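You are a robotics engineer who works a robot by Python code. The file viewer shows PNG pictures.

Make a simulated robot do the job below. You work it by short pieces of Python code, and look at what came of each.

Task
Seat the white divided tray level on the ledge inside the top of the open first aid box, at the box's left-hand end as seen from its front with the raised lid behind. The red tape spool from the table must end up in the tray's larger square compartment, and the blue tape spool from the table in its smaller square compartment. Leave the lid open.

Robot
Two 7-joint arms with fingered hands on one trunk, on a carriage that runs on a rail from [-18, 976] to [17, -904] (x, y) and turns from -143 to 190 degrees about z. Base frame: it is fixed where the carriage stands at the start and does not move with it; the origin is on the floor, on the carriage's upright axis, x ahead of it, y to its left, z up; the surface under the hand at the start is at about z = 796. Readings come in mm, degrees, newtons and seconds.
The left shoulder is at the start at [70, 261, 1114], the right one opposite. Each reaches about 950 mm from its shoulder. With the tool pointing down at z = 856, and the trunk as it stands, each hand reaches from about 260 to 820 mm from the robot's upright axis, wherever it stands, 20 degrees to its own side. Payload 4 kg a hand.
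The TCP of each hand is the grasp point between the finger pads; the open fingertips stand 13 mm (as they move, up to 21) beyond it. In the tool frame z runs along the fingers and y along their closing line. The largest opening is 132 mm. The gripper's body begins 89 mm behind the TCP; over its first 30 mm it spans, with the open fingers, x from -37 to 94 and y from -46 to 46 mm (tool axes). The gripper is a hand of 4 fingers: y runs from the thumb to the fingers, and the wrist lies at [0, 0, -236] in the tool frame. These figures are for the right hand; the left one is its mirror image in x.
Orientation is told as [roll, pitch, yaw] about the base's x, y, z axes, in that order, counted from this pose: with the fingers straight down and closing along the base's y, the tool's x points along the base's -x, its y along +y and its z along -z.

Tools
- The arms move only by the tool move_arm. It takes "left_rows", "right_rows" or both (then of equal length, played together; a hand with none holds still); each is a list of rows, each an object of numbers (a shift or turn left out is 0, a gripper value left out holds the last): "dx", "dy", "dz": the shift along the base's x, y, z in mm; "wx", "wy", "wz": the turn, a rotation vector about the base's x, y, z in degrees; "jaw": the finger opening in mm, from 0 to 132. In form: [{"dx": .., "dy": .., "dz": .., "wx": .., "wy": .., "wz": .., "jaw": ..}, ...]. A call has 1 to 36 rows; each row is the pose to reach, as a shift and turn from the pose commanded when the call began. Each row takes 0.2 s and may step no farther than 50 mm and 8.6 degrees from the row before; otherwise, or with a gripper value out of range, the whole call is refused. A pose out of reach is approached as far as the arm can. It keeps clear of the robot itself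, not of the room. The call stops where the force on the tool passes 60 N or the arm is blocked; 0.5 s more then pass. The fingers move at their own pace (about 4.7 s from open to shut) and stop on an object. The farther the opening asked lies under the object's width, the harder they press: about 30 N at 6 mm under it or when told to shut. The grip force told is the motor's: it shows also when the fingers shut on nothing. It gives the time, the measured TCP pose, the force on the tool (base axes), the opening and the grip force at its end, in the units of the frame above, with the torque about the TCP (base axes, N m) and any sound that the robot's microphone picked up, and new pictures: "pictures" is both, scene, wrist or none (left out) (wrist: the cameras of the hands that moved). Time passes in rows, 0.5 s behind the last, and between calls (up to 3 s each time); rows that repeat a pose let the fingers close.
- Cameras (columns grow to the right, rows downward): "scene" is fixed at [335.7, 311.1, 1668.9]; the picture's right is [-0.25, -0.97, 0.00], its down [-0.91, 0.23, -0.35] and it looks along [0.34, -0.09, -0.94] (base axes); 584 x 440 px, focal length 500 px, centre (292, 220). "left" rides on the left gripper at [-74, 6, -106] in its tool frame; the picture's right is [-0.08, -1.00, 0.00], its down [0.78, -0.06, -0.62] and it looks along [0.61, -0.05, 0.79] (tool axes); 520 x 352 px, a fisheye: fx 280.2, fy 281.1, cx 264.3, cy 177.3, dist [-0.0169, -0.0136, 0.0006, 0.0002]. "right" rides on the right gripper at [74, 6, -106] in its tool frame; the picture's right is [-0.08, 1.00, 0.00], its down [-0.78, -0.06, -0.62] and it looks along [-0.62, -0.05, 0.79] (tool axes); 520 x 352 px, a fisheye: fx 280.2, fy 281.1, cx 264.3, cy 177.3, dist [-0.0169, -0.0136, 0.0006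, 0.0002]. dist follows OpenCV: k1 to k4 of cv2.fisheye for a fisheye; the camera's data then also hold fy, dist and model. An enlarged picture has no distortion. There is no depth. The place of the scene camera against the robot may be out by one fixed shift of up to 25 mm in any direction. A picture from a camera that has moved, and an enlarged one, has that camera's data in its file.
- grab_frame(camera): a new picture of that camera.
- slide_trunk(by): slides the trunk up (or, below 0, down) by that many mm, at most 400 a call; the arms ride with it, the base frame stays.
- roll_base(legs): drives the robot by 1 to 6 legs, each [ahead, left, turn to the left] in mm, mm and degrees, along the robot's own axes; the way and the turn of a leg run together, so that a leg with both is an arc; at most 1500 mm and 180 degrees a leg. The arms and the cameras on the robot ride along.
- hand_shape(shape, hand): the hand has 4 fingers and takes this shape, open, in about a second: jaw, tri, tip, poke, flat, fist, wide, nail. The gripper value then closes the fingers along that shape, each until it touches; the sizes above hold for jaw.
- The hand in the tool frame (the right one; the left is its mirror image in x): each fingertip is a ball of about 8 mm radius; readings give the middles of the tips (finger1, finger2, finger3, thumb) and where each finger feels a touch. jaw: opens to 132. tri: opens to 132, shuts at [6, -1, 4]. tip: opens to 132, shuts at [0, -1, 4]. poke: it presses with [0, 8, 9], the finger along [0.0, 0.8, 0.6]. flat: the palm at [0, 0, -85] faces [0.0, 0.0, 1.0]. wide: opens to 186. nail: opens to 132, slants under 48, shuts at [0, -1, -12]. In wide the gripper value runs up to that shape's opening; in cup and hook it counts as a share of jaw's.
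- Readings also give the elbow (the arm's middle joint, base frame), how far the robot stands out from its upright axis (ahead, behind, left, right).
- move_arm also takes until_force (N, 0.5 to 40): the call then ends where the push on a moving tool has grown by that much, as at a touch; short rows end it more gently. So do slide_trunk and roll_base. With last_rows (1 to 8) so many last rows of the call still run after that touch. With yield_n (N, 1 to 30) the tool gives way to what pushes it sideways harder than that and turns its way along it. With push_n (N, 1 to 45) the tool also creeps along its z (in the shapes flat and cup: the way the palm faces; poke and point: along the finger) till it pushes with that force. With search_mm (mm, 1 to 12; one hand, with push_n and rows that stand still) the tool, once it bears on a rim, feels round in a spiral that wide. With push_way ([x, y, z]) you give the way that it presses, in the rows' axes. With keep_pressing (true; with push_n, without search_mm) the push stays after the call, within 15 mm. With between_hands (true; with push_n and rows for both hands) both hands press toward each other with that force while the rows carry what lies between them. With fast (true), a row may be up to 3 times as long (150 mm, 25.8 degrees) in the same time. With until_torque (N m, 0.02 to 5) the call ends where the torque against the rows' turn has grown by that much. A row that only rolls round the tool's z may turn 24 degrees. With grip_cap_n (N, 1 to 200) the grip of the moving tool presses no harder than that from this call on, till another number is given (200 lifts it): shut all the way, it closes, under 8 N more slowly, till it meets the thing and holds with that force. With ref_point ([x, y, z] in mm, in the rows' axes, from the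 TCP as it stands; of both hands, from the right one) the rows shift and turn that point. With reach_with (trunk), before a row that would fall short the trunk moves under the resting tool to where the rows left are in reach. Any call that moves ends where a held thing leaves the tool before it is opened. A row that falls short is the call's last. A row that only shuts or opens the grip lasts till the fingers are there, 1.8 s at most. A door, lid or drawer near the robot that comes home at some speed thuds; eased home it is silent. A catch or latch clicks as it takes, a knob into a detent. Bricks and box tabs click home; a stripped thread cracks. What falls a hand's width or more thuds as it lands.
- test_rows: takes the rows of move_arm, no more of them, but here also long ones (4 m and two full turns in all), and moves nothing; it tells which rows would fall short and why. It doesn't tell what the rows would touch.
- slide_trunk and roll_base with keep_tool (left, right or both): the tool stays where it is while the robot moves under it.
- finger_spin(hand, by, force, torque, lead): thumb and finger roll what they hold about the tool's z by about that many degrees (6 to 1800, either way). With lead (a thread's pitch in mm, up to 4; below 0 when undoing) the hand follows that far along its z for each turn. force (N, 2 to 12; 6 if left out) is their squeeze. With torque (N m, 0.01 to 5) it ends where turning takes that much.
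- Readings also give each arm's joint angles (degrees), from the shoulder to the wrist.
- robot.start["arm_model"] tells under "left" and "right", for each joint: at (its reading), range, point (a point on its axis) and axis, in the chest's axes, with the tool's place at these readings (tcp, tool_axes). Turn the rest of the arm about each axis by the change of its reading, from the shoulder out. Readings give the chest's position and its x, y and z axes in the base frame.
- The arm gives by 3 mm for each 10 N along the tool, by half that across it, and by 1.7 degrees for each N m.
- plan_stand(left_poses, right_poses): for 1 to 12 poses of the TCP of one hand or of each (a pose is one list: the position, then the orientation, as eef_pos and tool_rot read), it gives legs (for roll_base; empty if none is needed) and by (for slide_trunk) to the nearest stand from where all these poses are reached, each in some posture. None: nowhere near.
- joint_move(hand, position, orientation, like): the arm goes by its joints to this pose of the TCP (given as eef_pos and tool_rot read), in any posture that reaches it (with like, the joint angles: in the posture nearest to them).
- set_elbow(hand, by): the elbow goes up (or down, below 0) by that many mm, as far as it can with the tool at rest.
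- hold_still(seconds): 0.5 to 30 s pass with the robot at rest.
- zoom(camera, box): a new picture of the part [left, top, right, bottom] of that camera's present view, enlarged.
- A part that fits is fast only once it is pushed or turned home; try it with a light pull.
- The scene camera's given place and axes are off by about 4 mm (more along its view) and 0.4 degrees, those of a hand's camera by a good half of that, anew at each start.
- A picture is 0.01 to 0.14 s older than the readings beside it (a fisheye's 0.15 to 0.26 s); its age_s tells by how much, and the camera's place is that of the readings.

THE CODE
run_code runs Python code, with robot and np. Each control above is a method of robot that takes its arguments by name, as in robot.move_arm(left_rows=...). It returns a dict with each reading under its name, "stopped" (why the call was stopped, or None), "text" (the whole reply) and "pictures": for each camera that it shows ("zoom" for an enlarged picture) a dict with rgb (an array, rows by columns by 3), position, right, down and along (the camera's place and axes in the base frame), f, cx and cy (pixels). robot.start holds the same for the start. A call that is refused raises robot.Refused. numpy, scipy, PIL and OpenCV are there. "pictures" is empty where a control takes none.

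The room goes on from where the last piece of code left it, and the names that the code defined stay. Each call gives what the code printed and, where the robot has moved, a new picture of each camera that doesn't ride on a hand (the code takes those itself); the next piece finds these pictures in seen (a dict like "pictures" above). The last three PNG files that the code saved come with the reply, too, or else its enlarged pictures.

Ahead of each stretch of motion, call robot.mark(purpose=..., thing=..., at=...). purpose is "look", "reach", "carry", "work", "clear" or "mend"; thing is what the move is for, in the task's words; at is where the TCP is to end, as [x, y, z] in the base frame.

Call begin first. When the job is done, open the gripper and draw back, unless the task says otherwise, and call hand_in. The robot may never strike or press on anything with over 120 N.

Request:
begin()

```text
The code runs in /workdir/runs/start0.
time_s: 0.0
left_eef_pos: [321.8, 430.0, 996.1]
left_tool_rot: [0.0, 0.0, -0.1]
left_contact_force: [0.2, 0.5, -0.3]
left_moment: [0.02, -0.02, 0.01]
left_width: 132.0
left_gripper_force: 0.0
left_shape: jaw
left_fingertips: [[-22.4, 73.6, 4.7], [0.7, 74.4, 5.3], [23.1, 74.7, 4.9], [-0.6, -75.6, 3.4]]
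left_joint angles: [22.3, 116.2, -17.8, 125.4, -66.4, 81.4, -65.5]
left_elbow: [38.0, 600.4, 1267.8]
right_eef_pos: [669.8, -22.9, 1089.5]
right_tool_rot: [0.0, 0.0, 0.0]
right_contact_force: [0.1, -0.1, -0.1]
right_moment: [0.0, 0.02, -0.02]
right_width: 131.8
right_gripper_force: 0.0
right_shape: jaw
right_fingertips: [[22.6, 73.8, 5.5], [0.0, 74.1, 5.4], [-23.4, 74.7, 5.1], [0.3, -74.6, 4.4]]
right_joint angles: [99.5, -0.1, -66.2, 58.5, 85.7, -115.2, -30.3]
right_elbow: [434.3, -231.9, 1190.7]
trunk travel left (down, up): [-591.0, 349.0]
robot x, y, heading: [-1.0, -1.5, -0.1]
stands out: [718.0, 219.0, 1188.0, 1116.0]
chest position: [-0.4, 0.1, 1113.4]
chest axes: [[1.0, 0.0, 0.0], [0.0, 1.0, 0.0], [0.0, 0.0, 1.0]]
at 0 s; pictures: scene
```

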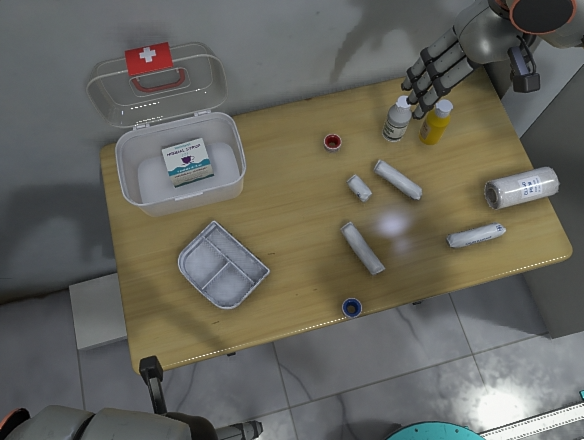

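```python
import numpy as np, cv2, json
from PIL import Image
print(robot.start.keys())
p=robot.start['pictures']['scene']
print({k:v for k,v in p.items() if k!='rgb'})
print(json.dumps(robot.start['arm_model'],default=str)[:3000])
z1=robot.zoom(camera='scene',box=[80,30,270,230])
z2=robot.zoom(camera='scene',box=[165,210,285,320])
for z in (z1,z2):
    q=z['pictures']['zoom']; print(q['rgb'].shape,{k:v for k,v in q.items() if k!='rgb'}); print(z['text'])
```

```text
dict_keys(['stopped', 'text', 'time_s', 'left_eef_pos', 'left_tool_rot', 'left_contact_force', 'left_moment', 'left_width', 'left_gripper_force', 'left_shape', 'left_fingertips', 'left_joint angles', 'left_elbow', 'right_eef_pos', 'right_tool_rot', 'right_contact_force', 'right_moment', 'right_width', 'right_gripper_force', 'right_shape', 'right_fingertips', 'right_joint angles', 'right_elbow', 'trunk travel left (down, up)', 'robot x, y, heading', 'stands out', 'chest position', 'chest axes', 'pictures', 'arm_model'])
{'position': array([ 335.7,  311.1, 1668.9]), 'right': array([-0.2461, -0.9692,  0.    ]), 'down': array([-0.9071,  0.2303, -0.3523]), 'along': array([ 0.3415, -0.0867, -0.9359]), 'f': 499.8, 'cx': 292.0, 'cy': 220.0, 'age_s': 0.102}
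{"left": {"at": [22.29, 116.22, -17.81, 125.43, -66.45, 81.39, -65.51], "range": [[-66.0, 170.0], [-23.0, 147.0], [-147.0, 147.0], [2.0, 144.0], [-164.0, 164.0], [-115.0, 115.0], [-172.0, 172.0]], "point": [[70.0, 187.9, 0.0], [70.0, 261.0, 0.0], [51.3, 361.3, 45.7], [38.4, 599.5, 155.7], [147.2, 581.5, 152.2], [322.5, 430.5, 118.6], [322.5, 430.5, 63.6]], "axis": [[0.0, -1.0, 0.0], [0.9253, 0.0, 0.3793], [0.1675, -0.8971, -0.4088], [0.0409, 0.4206, -0.9063], [-0.8997, 0.41, 0.1497], [0.4147, 0.91, 0.0001], [-0.0001, 0.0, 1.0]], "slides": [false, false, false, false, false, false, false], "tcp": [322.5, 430.5, -117.8], "tool_axes": [[-1.0, 0.0002, -0.0001], [0.0002, 1.0, 0.0], [0.0001, 0.0, -1.0]]}, "right": {"at": [99.5, -0.14, -66.22, 58.52, 85.74, -115.16, -30.33], "range": [[-66.0, 170.0], [-23.0, 147.0], [-147.0, 147.0], [2.0, 144.0], [-164.0, 164.0], [-115.0, 115.0], [-172.0, 172.0]], "point": [[70.0, -187.9, 0.0], [70.0, -261.0, 0.0], [180.3, -260.8, 18.5], [435.3, -231.5, 74.0], [511.1, -163.7, 116.8], [669.5, -20.7, 212.4], [669.5, -20.8, 157.4]], "axis": [[0.0, -1.0, 0.0], [0.1651, 0.0, -0.9863], [0.9863, 0.0025, 0.1651], [-0.1501, -0.4033, 0.9027], [0.4563, 0.7817, 0.4251], [0.8635, -0.5044, 0.0006], [0.0004, -0.0004, -1.0]], "slides": [false, false, false, false, false, false, false], "tcp": [669.6, -20.8, -24.0], "tool_axes": [[-1.0, -0.0007, -0.0004], [-0.0007, 1.0, -0.0004], [0.0004, -0.0004, -1.0]]}}
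(440, 584, 3) {'position': array([ 335.7,  311.1, 1668.9]), 'right': array([-0.2461, -0.9692,  0.    ]), 'down': array([-0.9071,  0.2303, -0.3523]), 'along': array([ 0.3415, -0.0867, -0.9359]), 'f': 1099.6, 'cx': 549.4, 'cy': 418.0, 'age_s': 0.102}
2.20 times; it has an f, cx and cy of its own
(440, 584, 3) {'position': array([ 335.7,  311.1, 1668.9]), 'right': array([-0.2461, -0.9692,  0.    ]), 'down': array([-0.9071,  0.2303, -0.3523]), 'along': array([ 0.3415, -0.0867, -0.9359]), 'f': 1999.2, 'cx': 560.0, 'cy': 40.0, 'age_s': 0.102}
4.00 times; it has an f, cx and cy of its own
at 0 s; pictures: 002_zoom.png, 003_zoom.png
```

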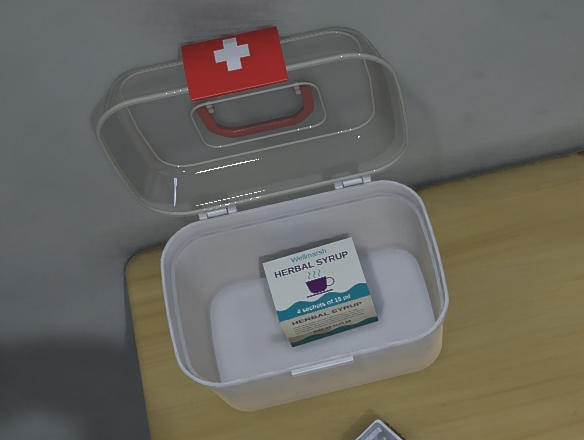

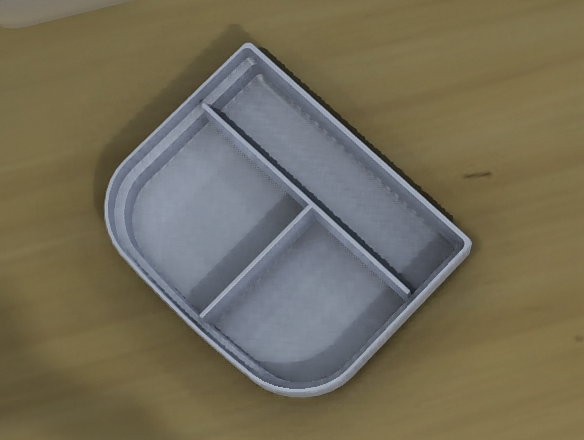

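```python
import os
def save(img,name,scale=1):
    im=Image.fromarray(np.asarray(img).astype(np.uint8))
    if scale!=1: im=im.resize((int(im.width*scale),int(im.height*scale)),Image.BICUBIC)
    im.save(name); return name
def ray(p,u,v):
    if p.get('dist') is not None and 'fy' in p:
        K=np.array([[p['f'],0,p['cx']],[0,p['fy'],p['cy']],[0,0,1.]])
        xy=cv2.fisheye.undistortPoints(np.array([[[u,v]]],float),K,np.array(p['dist'],float))[0,0]
    else:
        xy=[(u-p['cx'])/p['f'],(v-p['cy'])/p['f']]
    d=np.array(p['right'])*xy[0]+np.array(p['down'])*xy[1]+np.array(p['along'])
    return np.array(p['position'],float),d/np.linalg.norm(d)
def hit(p,u,v,z):
    o,d=ray(p,u,v); return o+d*(z-o[2])/d[2]
def proj(p,P):
    P=np.atleast_2d(np.array(P,float))-np.array(p['position'])
    c=np.stack([P@np.array(p['right']),P@np.array(p['down']),P@np.array(p['along'])],1)
    if p.get('dist') is not None and 'fy' in p:
        K=np.array([[p['f'],0,p['cx']],[0,p['fy'],p['cy']],[0,0,1.]])
        return cv2.fisheye.distortPoints((c[:,:2]/c[:,2:]).reshape(-1,1,2),K,np.array(p['dist'],float)).reshape(-1,2)
    return c[:,:2]/c[:,2:]*p['f']+[p['cx'],p['cy']]
def zoom(cam,box):
    return robot.zoom(camera=cam,box=box)['pictures']['zoom']
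np.set_printoptions(precision=1,suppress=True)
S0=p
Zbox=z1['pictures']['zoom']; Ztray=z2['pictures']['zoom']
Zr=zoom('scene',[290,110,380,178]); Zb=zoom('scene',[305,272,395,340])
save(np.hstack([Zr['rgb'],Zb['rgb']]),'a.png')
L0=robot.grab_frame(camera='left')['pictures']['left']; R0=robot.grab_frame(camera='right')['pictures']['right']
print({k:v for k,v in L0.items() if k!='rgb'})
save(L0['rgb'],'b.png',2); save(R0['rgb'],'c.png',2)
```

```text
{'position': array([ 397.7,  437.3, 1103.5]), 'right': array([ 0.1, -1. , -0. ]), 'down': array([-0.8, -0.1,  0.6]), 'along': array([-0.6, -0. , -0.8]), 'f': 280.2, 'cx': 264.3, 'cy': 177.3, 'fy': 281.1, 'dist': array([-0., -0.,  0.,  0.]), 'model': 'fisheye', 'age_s': 0.195}
at 0 s; pictures: a.png, b.png, c.png
```

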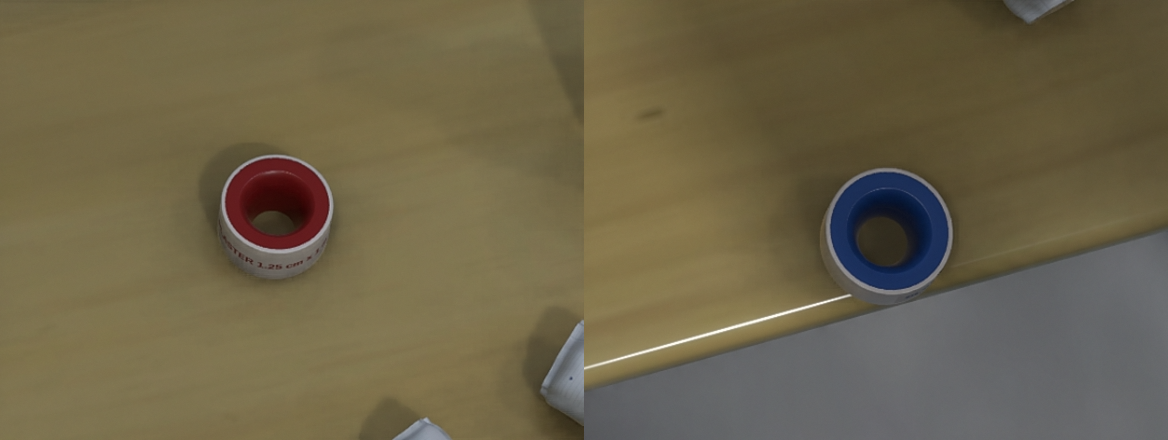

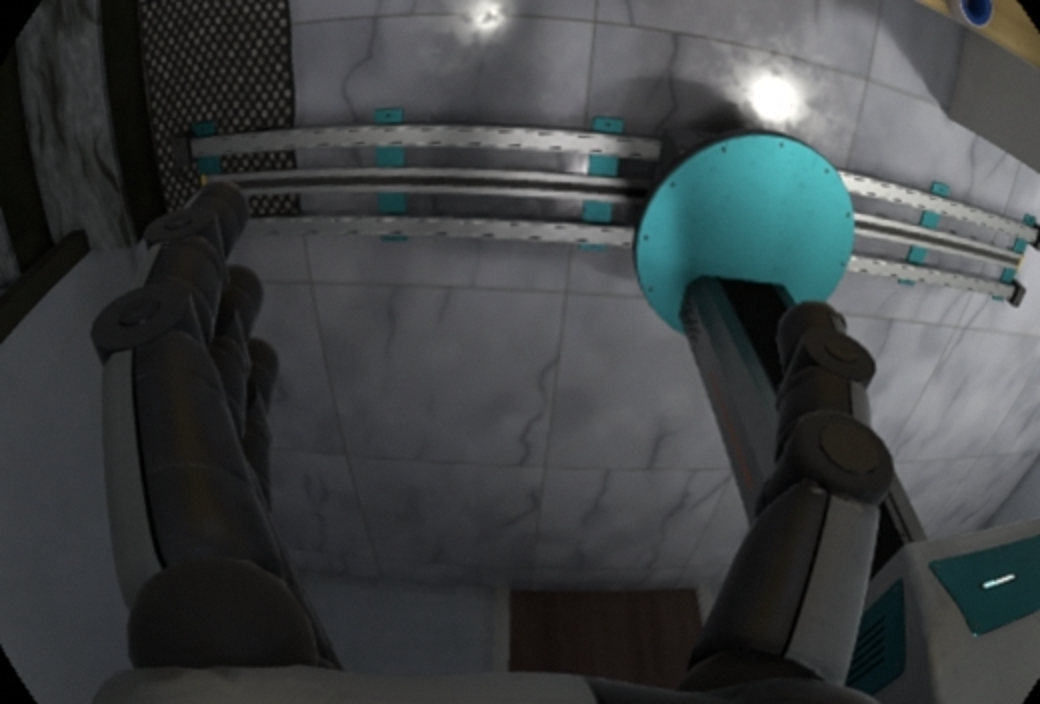

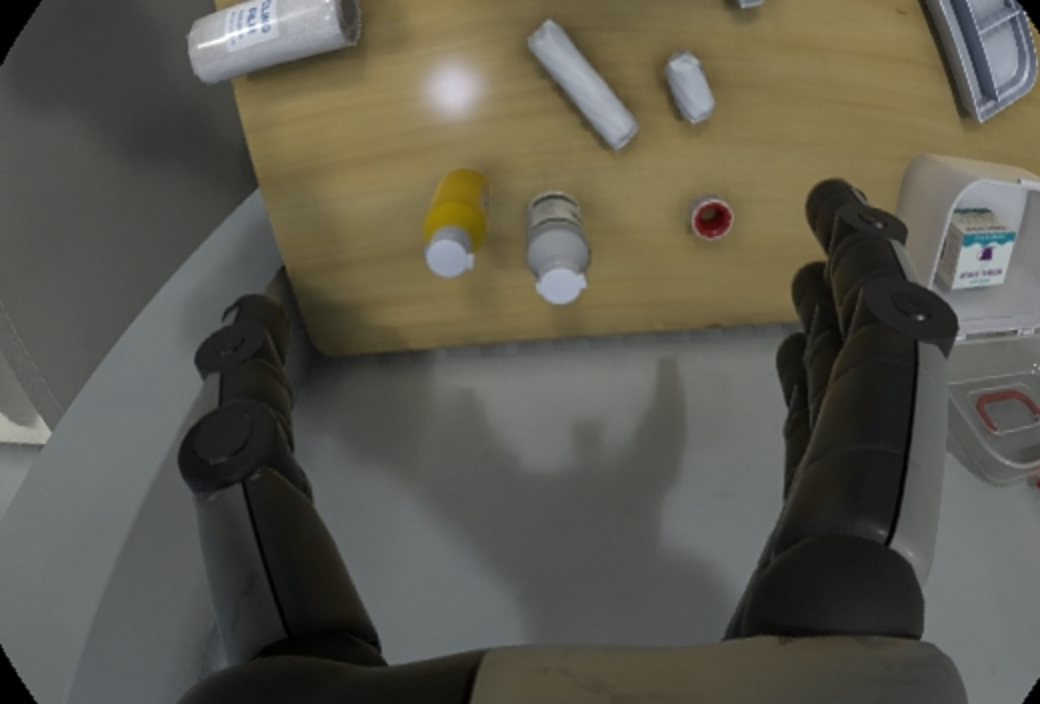

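```python
np.set_printoptions(precision=2,suppress=True)
Ra=zoom('right',[326,86,386,130]); Rb=zoom('right',[430,0,520,90]); Rc=zoom('right',[430,70,520,250]); Rd=zoom('right',[200,90,310,165])
La=zoom('left',[460,0,520,40])
for q in (Ra,Rb,Rc,Rd,La): print(q['rgb'].shape,{k:v for k,v in q.items() if k!='rgb'})
save(np.vstack([np.hstack([Ra['rgb'],Rb['rgb']]),np.hstack([Rc['rgb'],Rd['rgb']])]),'a.png')
save(La['rgb'],'b.png')
Zbot=zoom('scene',[370,85,470,160]); save(Zbot['rgb'],'c.png')
```

```text
(520, 520, 3) {'position': array([ 596.5,  -15. , 1196. ]), 'right': array([ 0.08,  1.  , -0.  ]), 'down': array([ 0.78, -0.06,  0.62]), 'along': array([ 0.62, -0.05, -0.79]), 'f': 1939.8, 'cx': -431.4, 'cy': 780.7, 'age_s': 0.206}
(520, 520, 3) {'position': array([ 596.5,  -15. , 1196. ]), 'right': array([ 0.08,  1.  , -0.  ]), 'down': array([ 0.78, -0.06,  0.62]), 'along': array([ 0.62, -0.05, -0.79]), 'f': 293.4, 'cx': -109.5, 'cy': 629.1, 'age_s': 0.206}
(520, 520, 3) {'position': array([ 596.5,  -15. , 1196. ]), 'right': array([ 0.08,  1.  , -0.  ]), 'down': array([ 0.78, -0.06,  0.62]), 'along': array([ 0.62, -0.05, -0.79]), 'f': 503.4, 'cx': -290.5, 'cy': 317.0, 'age_s': 0.206}
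(520, 520, 3) {'position': array([ 596.5,  -15. , 1196. ]), 'right': array([ 0.08,  1.  , -0.  ]), 'down': array([ 0.78, -0.06,  0.62]), 'along': array([ 0.62, -0.05, -0.79]), 'f': 1258.4, 'cx': 304.9, 'cy': 493.5, 'age_s': 0.206}
(520, 520, 3) {'position': array([ 397.7,  437.3, 1103.5]), 'right': array([ 0.08, -1.  , -0.  ]), 'down': array([-0.79, -0.06,  0.62]), 'along': array([-0.61, -0.05, -0.79]), 'f': 354.9, 'cx': -241.3, 'cy': 760.9, 'age_s': 0.195}
at 0 s; pictures: a.png, b.png, c.png
```

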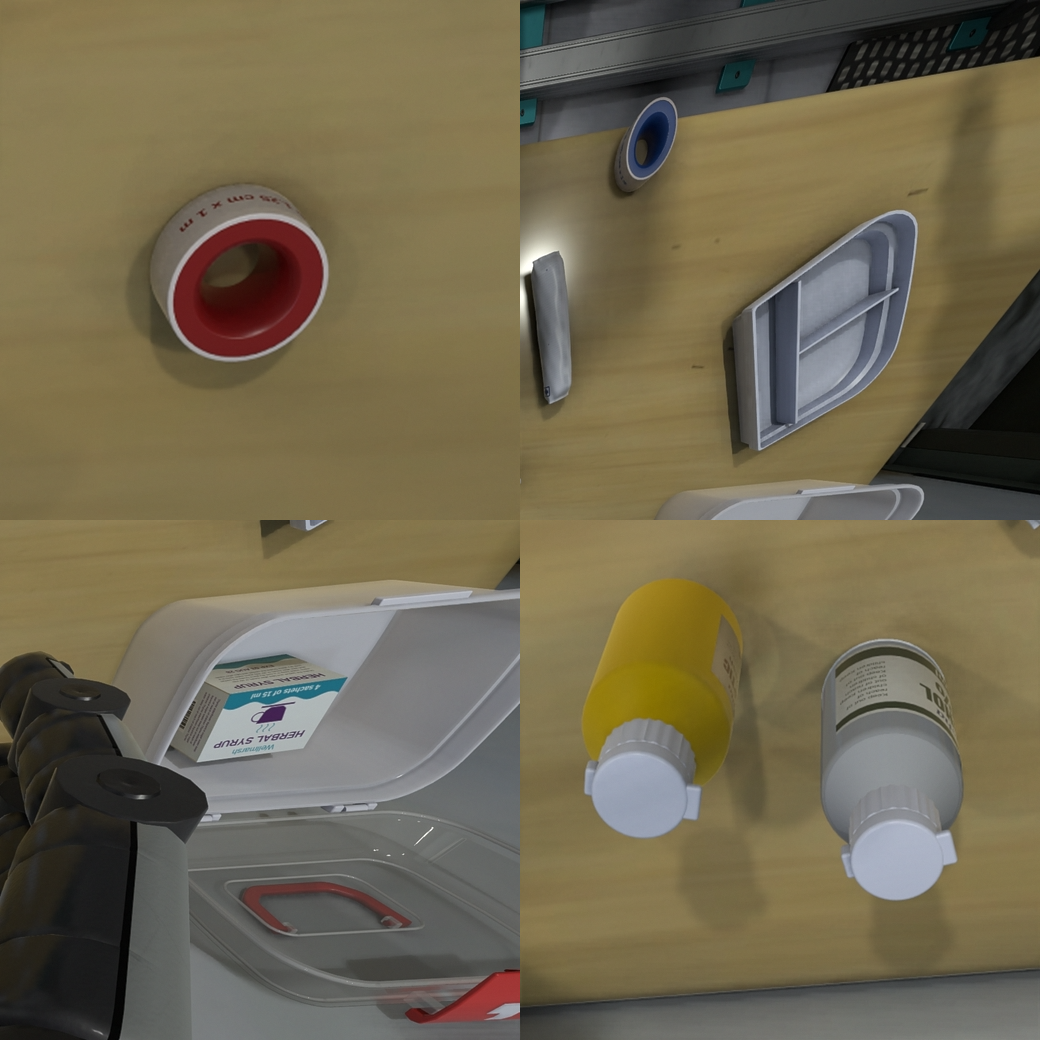

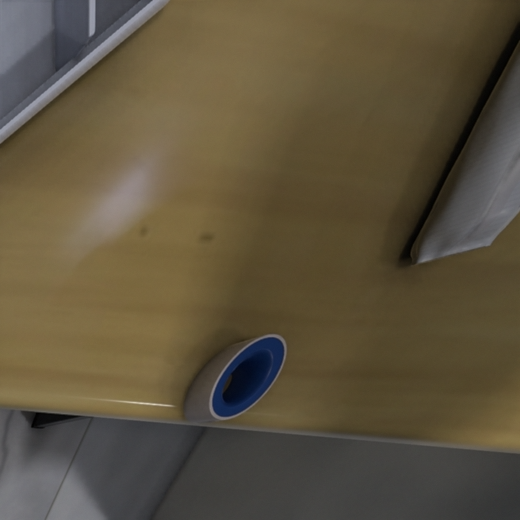

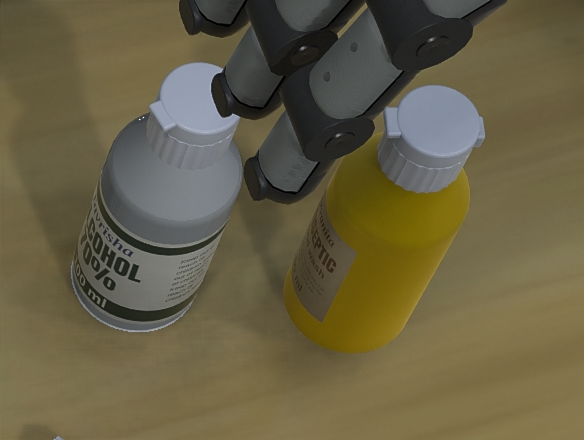

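```python
def tri(obs,shift=None):
    A=np.zeros((3,3));b=np.zeros(3);rs=[]
    for (p,u,v) in obs:
        o,d=ray(p,u,v)
        if shift is not None and o[2]>1600: o=o+shift
        M=np.eye(3)-np.outer(d,d);A+=M;b+=M@o;rs.append((o,M))
    X=np.linalg.solve(A,b)
    return X,np.array([M@(X-o) for o,M in rs])
pts={'blue':[(Zb,307,231),(La,249,377),(Rb,133,139)],
'knot1':[(Zb,67,115),(La,206,237),(Rb,157,246)],
'knot2':[(La,143,232),(Rb,197,241)],
'knot3':[(Ztray,478,175),(Rb,178,367)],
'red':[(Zr,277,203),(Ra,248,287)],
'T':[(Ztray,311,206),(Rb,280,353)],
'divend':[(Ztray,202,316),(Rb,378,290)],
'corner':[(Ztray,247,45),(Rb,238,448)],
'ycap':[(Zbot,439,120),(Rd,119,275)],
}
for k,o in pts.items():
    X,r=tri(o); print(k,X,np.linalg.norm(r,axis=1))
    if len(o)==3: print('   hands only',tri(o[1:])[0],np.linalg.norm(tri(o[1:])[1],axis=1))
from scipy.optimize import least_squares
def f(s): return np.concatenate([tri(o,s)[1].ravel() for o in pts.values()]+[[ (tri(pts[k],s)[0][2]-796)*0.5 for k in ('knot1','knot3')]])
r=least_squares(f,np.zeros(3)); print('shift',r.x)
for k,o in pts.items():
    X,rr=tri(o,r.x); print(k,X,np.linalg.norm(rr,axis=1))
```

```text
blue [465.26 169.5  815.82] [2.21 0.71 1.98]
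   hands only [464.92 168.11 815.75] [0.82 0.82]
knot1 [513.32 220.43 798.47] [3.41 0.97 2.8 ]
   hands only [512.45 218.73 798.31] [1.08 1.08]
knot2 [511.85 251.41 797.71] [0.78 0.78]
knot3 [596.4  281.15 794.91] [3.82 3.82]
red [781.6  114.81 812.32] [5.05 5.05]
T [593.84 356.66 816.32] [4.11 4.11]
divend [557.71 412.55 815.25] [3.82 3.82]
corner [673.96 369.56 814.95] [5.79 5.79]
ycap [748.51 -73.07 915.17] [4.48 4.48]
shift [  1.79  -6.78 -25.41]
blue [464.62 168.44 815.57] [0.62 1.04 0.74]
knot1 [512.3  218.8  798.24] [0.27 1.19 0.98]
knot2 [511.85 251.41 797.71] [0.78 0.78]
knot3 [593.11 276.64 798.26] [0.1 0.1]
red [776.1  113.7  811.85] [0.16 0.16]
T [590.32 349.57 821.12] [0.09 0.09]
divend [555.   403.45 821.15] [0.06 0.06]
corner [668.43 361.75 819.99] [1.09 1.09]
ycap [752.11 -76.8  897.14] [0.71 0.71]
at 0 s; pictures: none, as the robot has not moved
```

```python
SH=r.x.copy()
def fix(p):
    q=dict(p)
    if q['position'][2]>1655: q['position']=np.array(p['position'])+SH
    return q
def rect(p,z,xr,yr,s=4):
    # top view: up=+x, left=+y
    xs=np.arange(xr[1],xr[0],-1/s); ys=np.arange(yr[1],yr[0],-1/s)
    Y,X=np.meshgrid(ys,xs)
    uv=proj(p,np.stack([X.ravel(),Y.ravel(),np.full(X.size,z)],1)).astype(np.float32)
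    im=cv2.remap(np.ascontiguousarray(p['rgb']).astype(np.uint8),uv[:,0].reshape(X.shape),uv[:,1].reshape(X.shape),cv2.INTER_CUBIC)
    for x in range(int(np.ceil(xr[0]/20)*20),int(xr[1]),20):
        v=int((xr[1]-x)*s); cv2.line(im,(0,v),(8,v),(255,0,0),1); cv2.putText(im,str(x),(10,v+4),0,0.4,(255,0,0),1)
        for y in range(int(np.ceil(yr[0]/20)*20),int(yr[1]),20):
            cv2.circle(im,(int((yr[1]-y)*s),v),1,(255,0,0),-1)
    for y in range(int(np.ceil(yr[0]/20)*20),int(yr[1]),20):
        u=int((yr[1]-y)*s); cv2.line(im,(u,0),(u,8),(255,0,0),1); cv2.putText(im,str(y),(u-12,22),0,0.4,(255,0,0),1)
    return im
Zt=zoom('scene',[172,214,276,316])
save(rect(fix(Zt),821,(500,690),(260,450),5),'a.png')
ZbL=zoom('scene',[105,105,195,225]); ZbR=zoom('scene',[170,95,260,215])
Zbx=zoom('scene',[105,100,255,222])
save(Zbx['rgb'],'b.png',2)
Re=zoom('right',[455,0,520,66]); Rf=zoom('right',[445,72,520,180])
save(np.hstack([Re['rgb'],Rf['rgb']]),'c.png',1.6)
```

```text
at 0 s; pictures: a.png, b.png, c.png
```

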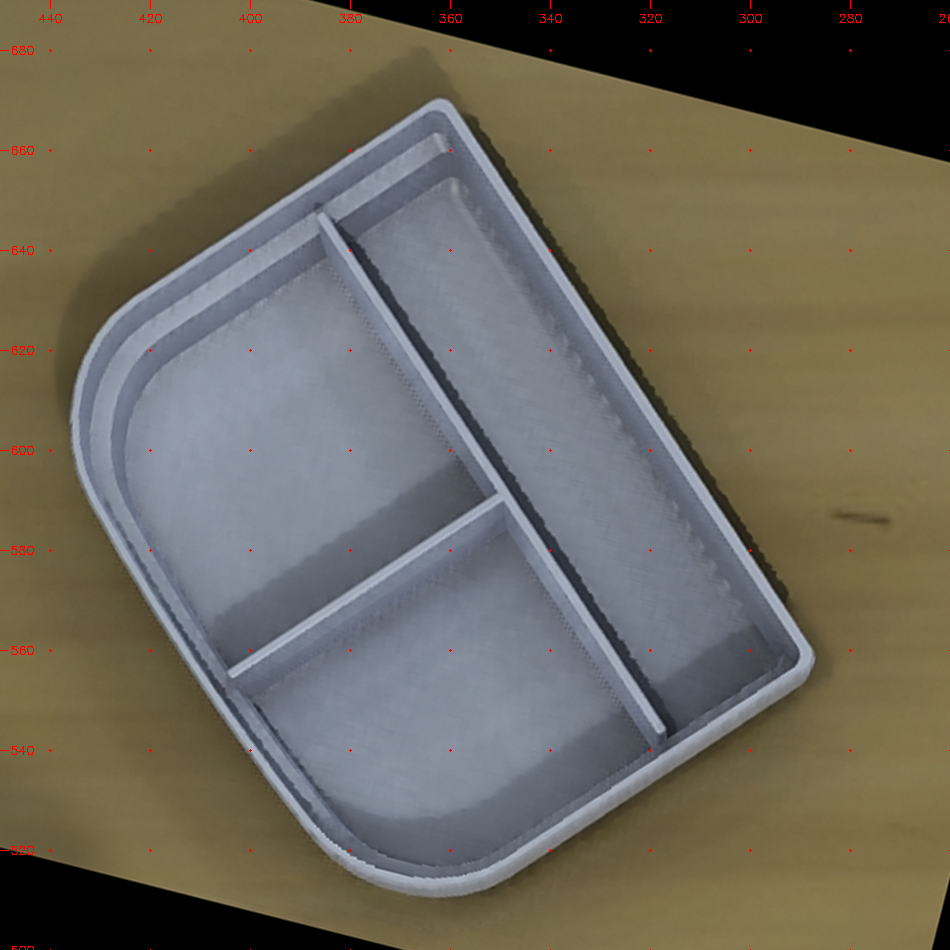

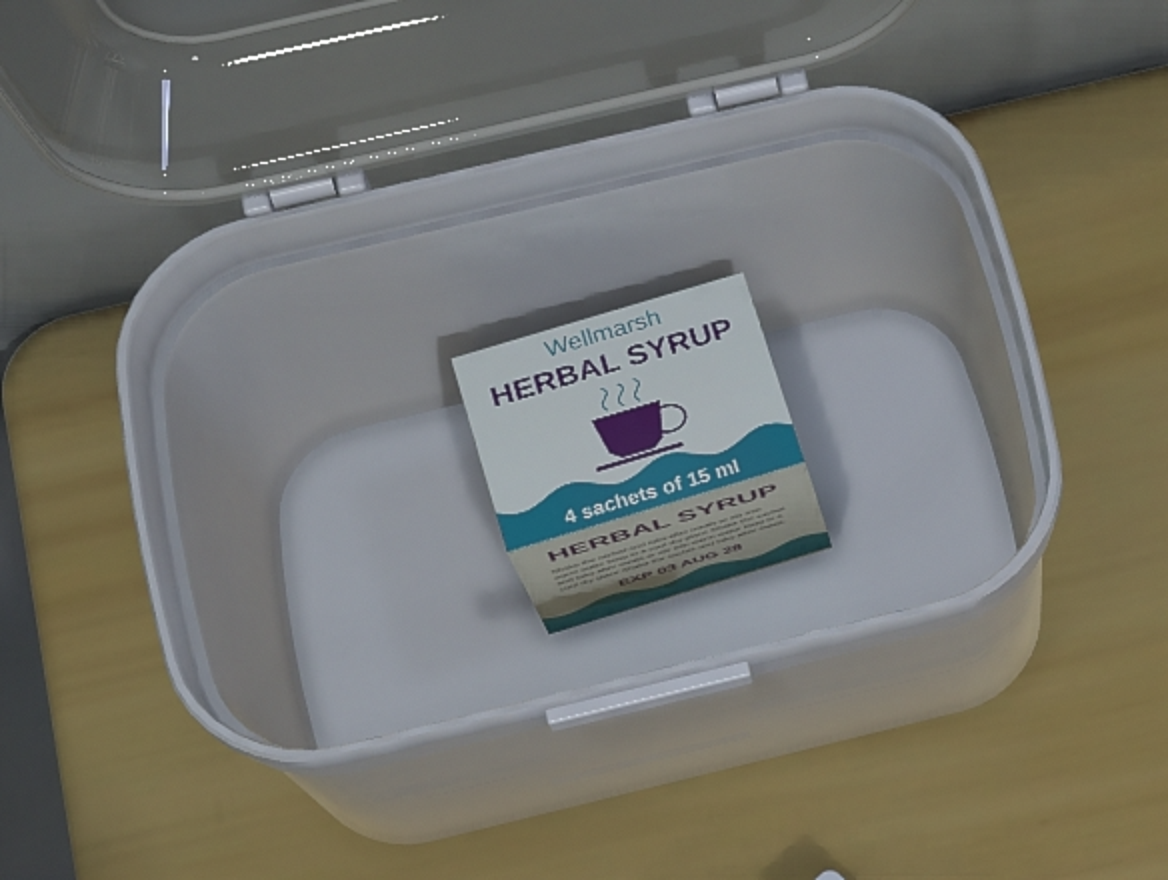

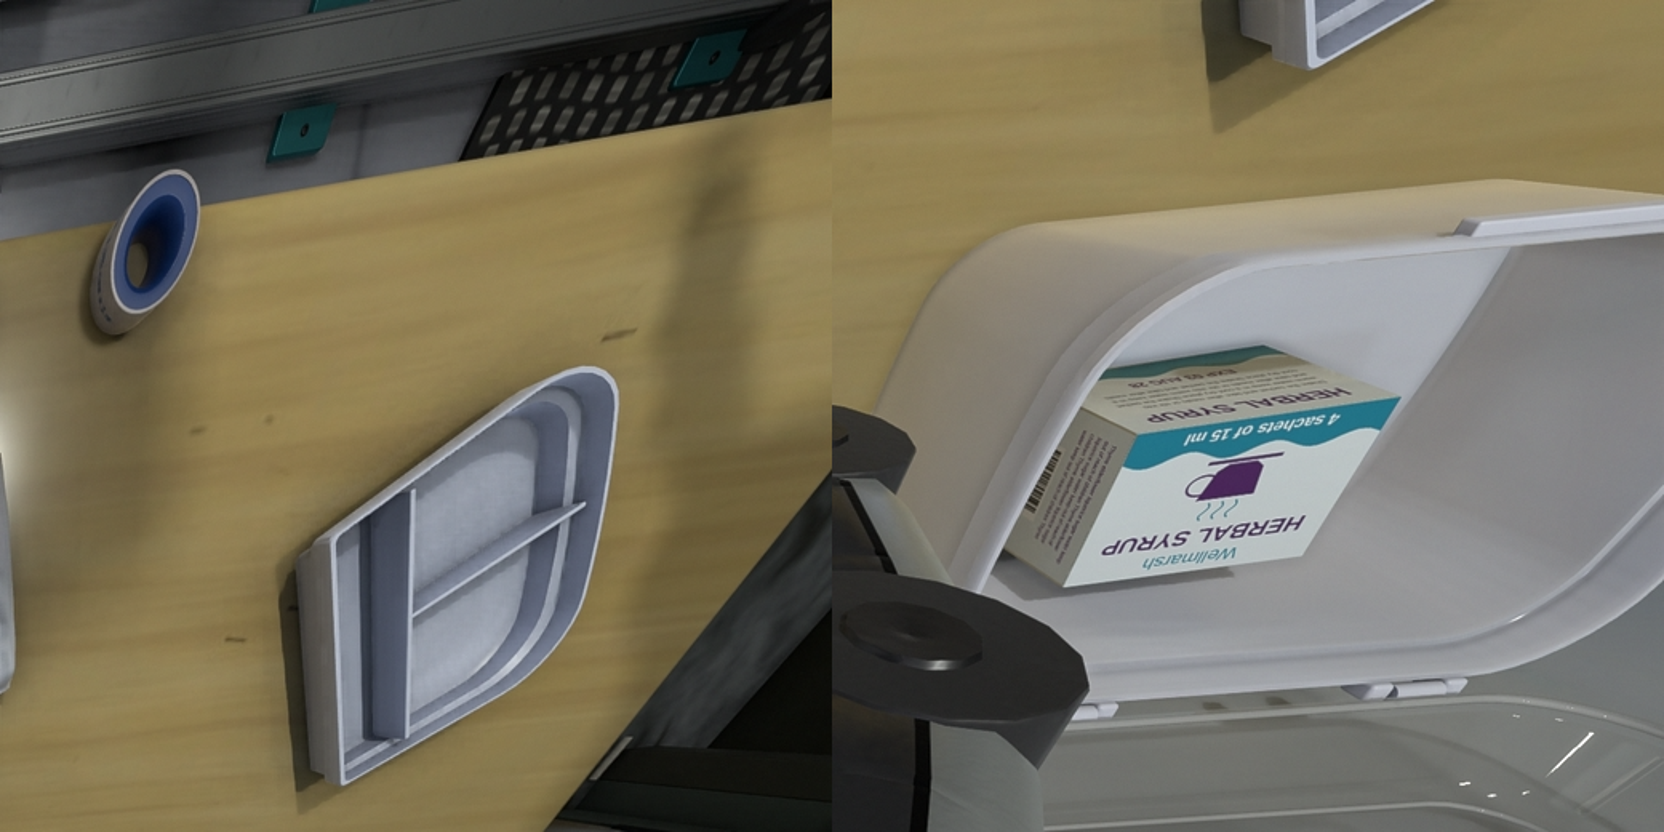

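```python
def zb(u,v): return (fix(Zbx),(u+.5)/2-.5,(v+.5)/2-.5)
def rf(u,v): return (Rf,(u-832+.5)/1.6-.5,(v+.5)/1.6-.5)
for k,o in {'sy1':[zb(452,358),rf(1303,556)],'sy2':[zb(742,274),rf(1065,587)],'sy3':[zb(805,461),rf(1137,434)],'sy4':[zb(508,551),rf(1401,397)],'sybot':[zb(549,633),rf(1265,346)],
 'hinge':[zb(302,192),rf(1420,688)],'latch':[zb(749,667),rf(1470,235)]}.items():
    X,rr=tri(o); print(k,X,np.linalg.norm(rr,axis=1))
Rg=zoom('right',[440,70,520,250])
ims=[]
for z in (885,895,905):
    a=rect(fix(Zbx),z,(660,860),(260,520),2.4); b=rect(Rb if 0 else Rc,z,(660,860),(260,520),2.4)
    ims.append(np.hstack([a,b]))
save(np.vstack(ims),'a.png')
```

```text
sy1 [814.66 423.88 850.5 ] [0.19 0.19]
sy2 [821.26 349.8  849.65] [0.17 0.17]
sy3 [765.75 344.46 849.21] [0.2 0.2]
sy4 [759.06 419.06 849.97] [0.23 0.23]
sybot [758.98 419.57 802.19] [0.2 0.2]
hinge [845.18 446.08 888.44] [0.39 0.39]
latch [699.36 365.4  882.74] [0.31 0.31]
at 0 s; pictures: a.png
```

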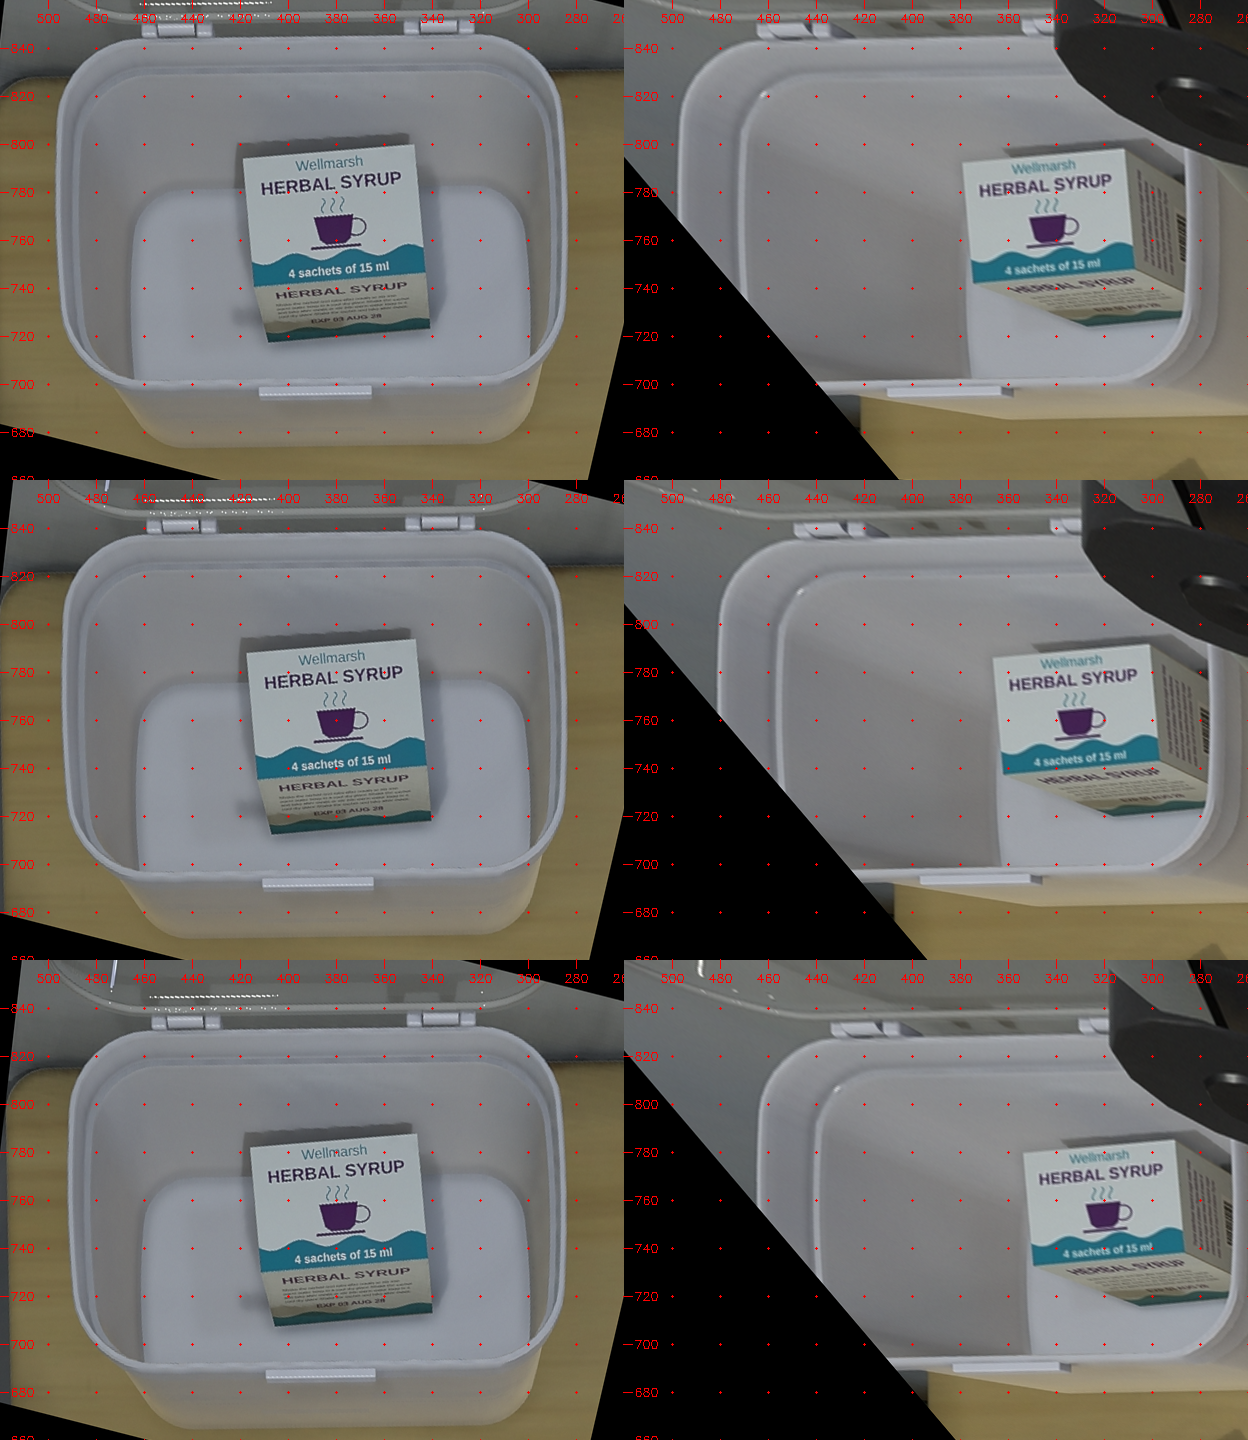

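```python
ZbL=zoom('scene',[108,118,200,214])
save(rect(fix(Zbx),886,(685,860),(275,510),5),'a.png')
Rh=zoom('right',[465,150,520,250])
Zlid=zoom('scene',[80,35,235,140])
save(Rh['rgb'],'b.png',1.6); save(Zlid['rgb'],'c.png',1.6)
```

```text
at 0 s; pictures: a.png, b.png, c.png
```

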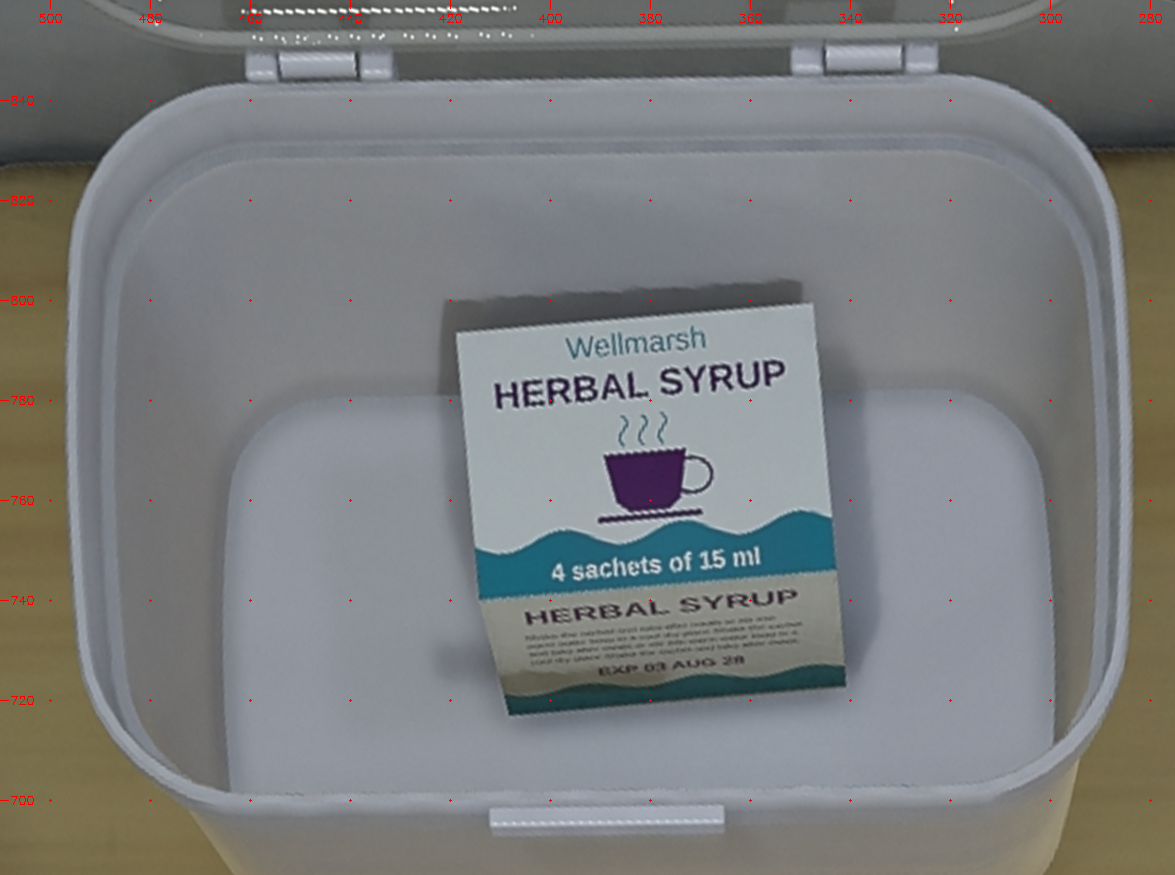

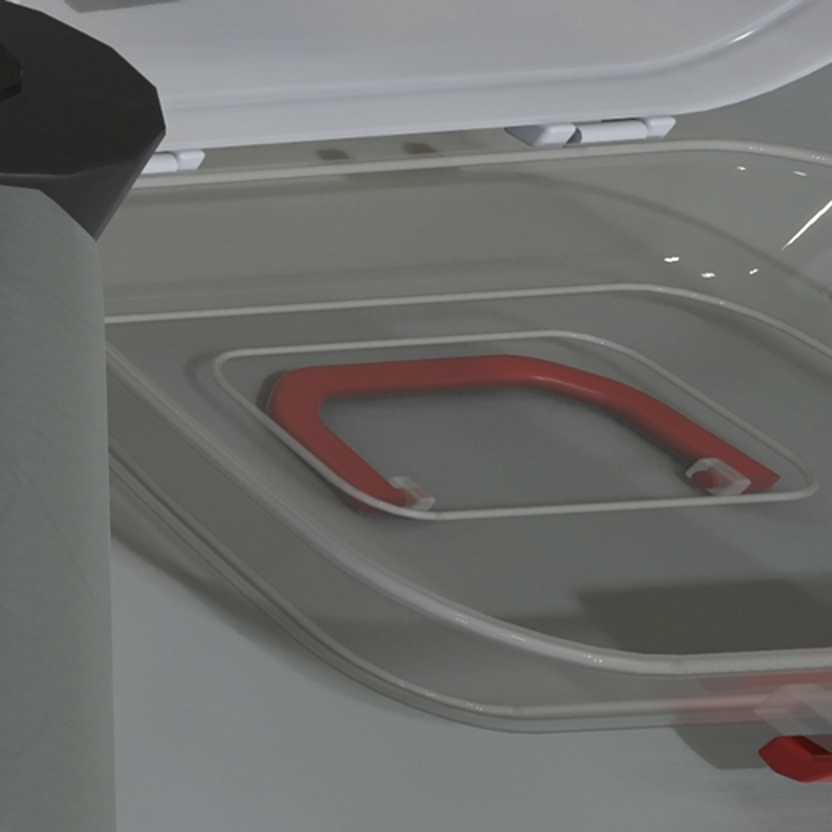

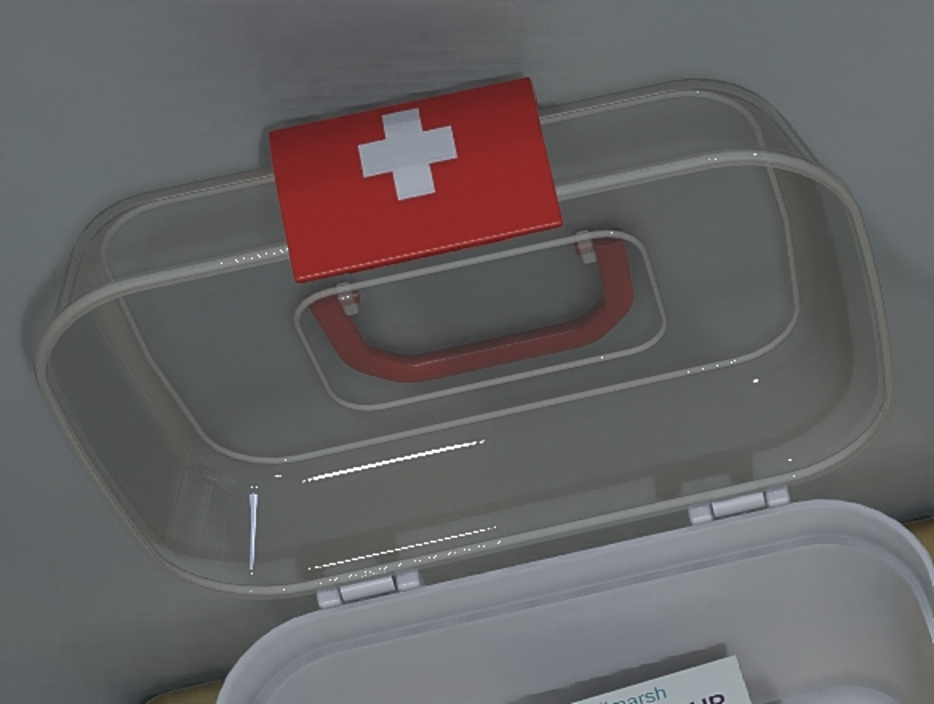

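```python
def zl(u,v): return (fix(Zlid),(u+.5)/1.6-.5,(v+.5)/1.6-.5)
def rh(u,v): return (Rh,(u+.5)/1.6-.5,(v+.5)/1.6-.5)
for k,o in {'pivL':[zl(348,298),rh(718,476)],'pivR':[zl(586,247),rh(410,494)],'latchcorner':[zl(562,227),rh(760,755)]}.items():
    X,rr=tri(o); print(k,X,np.linalg.norm(rr,axis=1))
for z in (1020,1030,1040): print(z,hit(*zl(600,182),z), np.linalg.norm(hit(*zl(600,182),z)[[0,2]]-[845,888]))
a=zoom('scene',[390,0,584,146]); b=zoom('scene',[0,330,290,440])
save(np.vstack([a['rgb'],b['rgb']]),'a.png',1.4)
Lf=zoom('left',[30,70,200,352]); Lt=zoom('left',[320,120,490,352])
save(np.hstack([Lf['rgb'],Lt['rgb']]),'b.png',1.5)
poses=[[577,370,812,0,0,-56.4],[577,370,930,0,0,-56.4],[771,445,876,0,0,-89.4],[771,445,930,0,0,-89.4],[776,114,812,0,0,-135],[805,458,876,0,0,-135],[805,458,940,0,0,-135],[465,168,812,0,0,-45],[737,458,876,0,0,-45]]
print(robot.plan_stand(left_poses=poses)['text'])
```

```text
pivL [885.43 424.2  963.53] [0.33 0.33]
pivR [886.23 359.15 963.57] [0.13 0.13]
latchcorner [ 861.71  354.53 1027.59] [16.01 16.01]
1020 [ 859.46  347.87 1020.  ] 132.78957610524841
1030 [ 851.09  347.17 1030.  ] 142.13043026332224
1040 [ 842.72  346.47 1040.  ] 152.01715985061347
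legs: [[-4.1, 224.9, 0.0], [0.0, 0.0, -60.0]]
by: 0.0
at 0 s; pictures: scene, a.png, b.png
```

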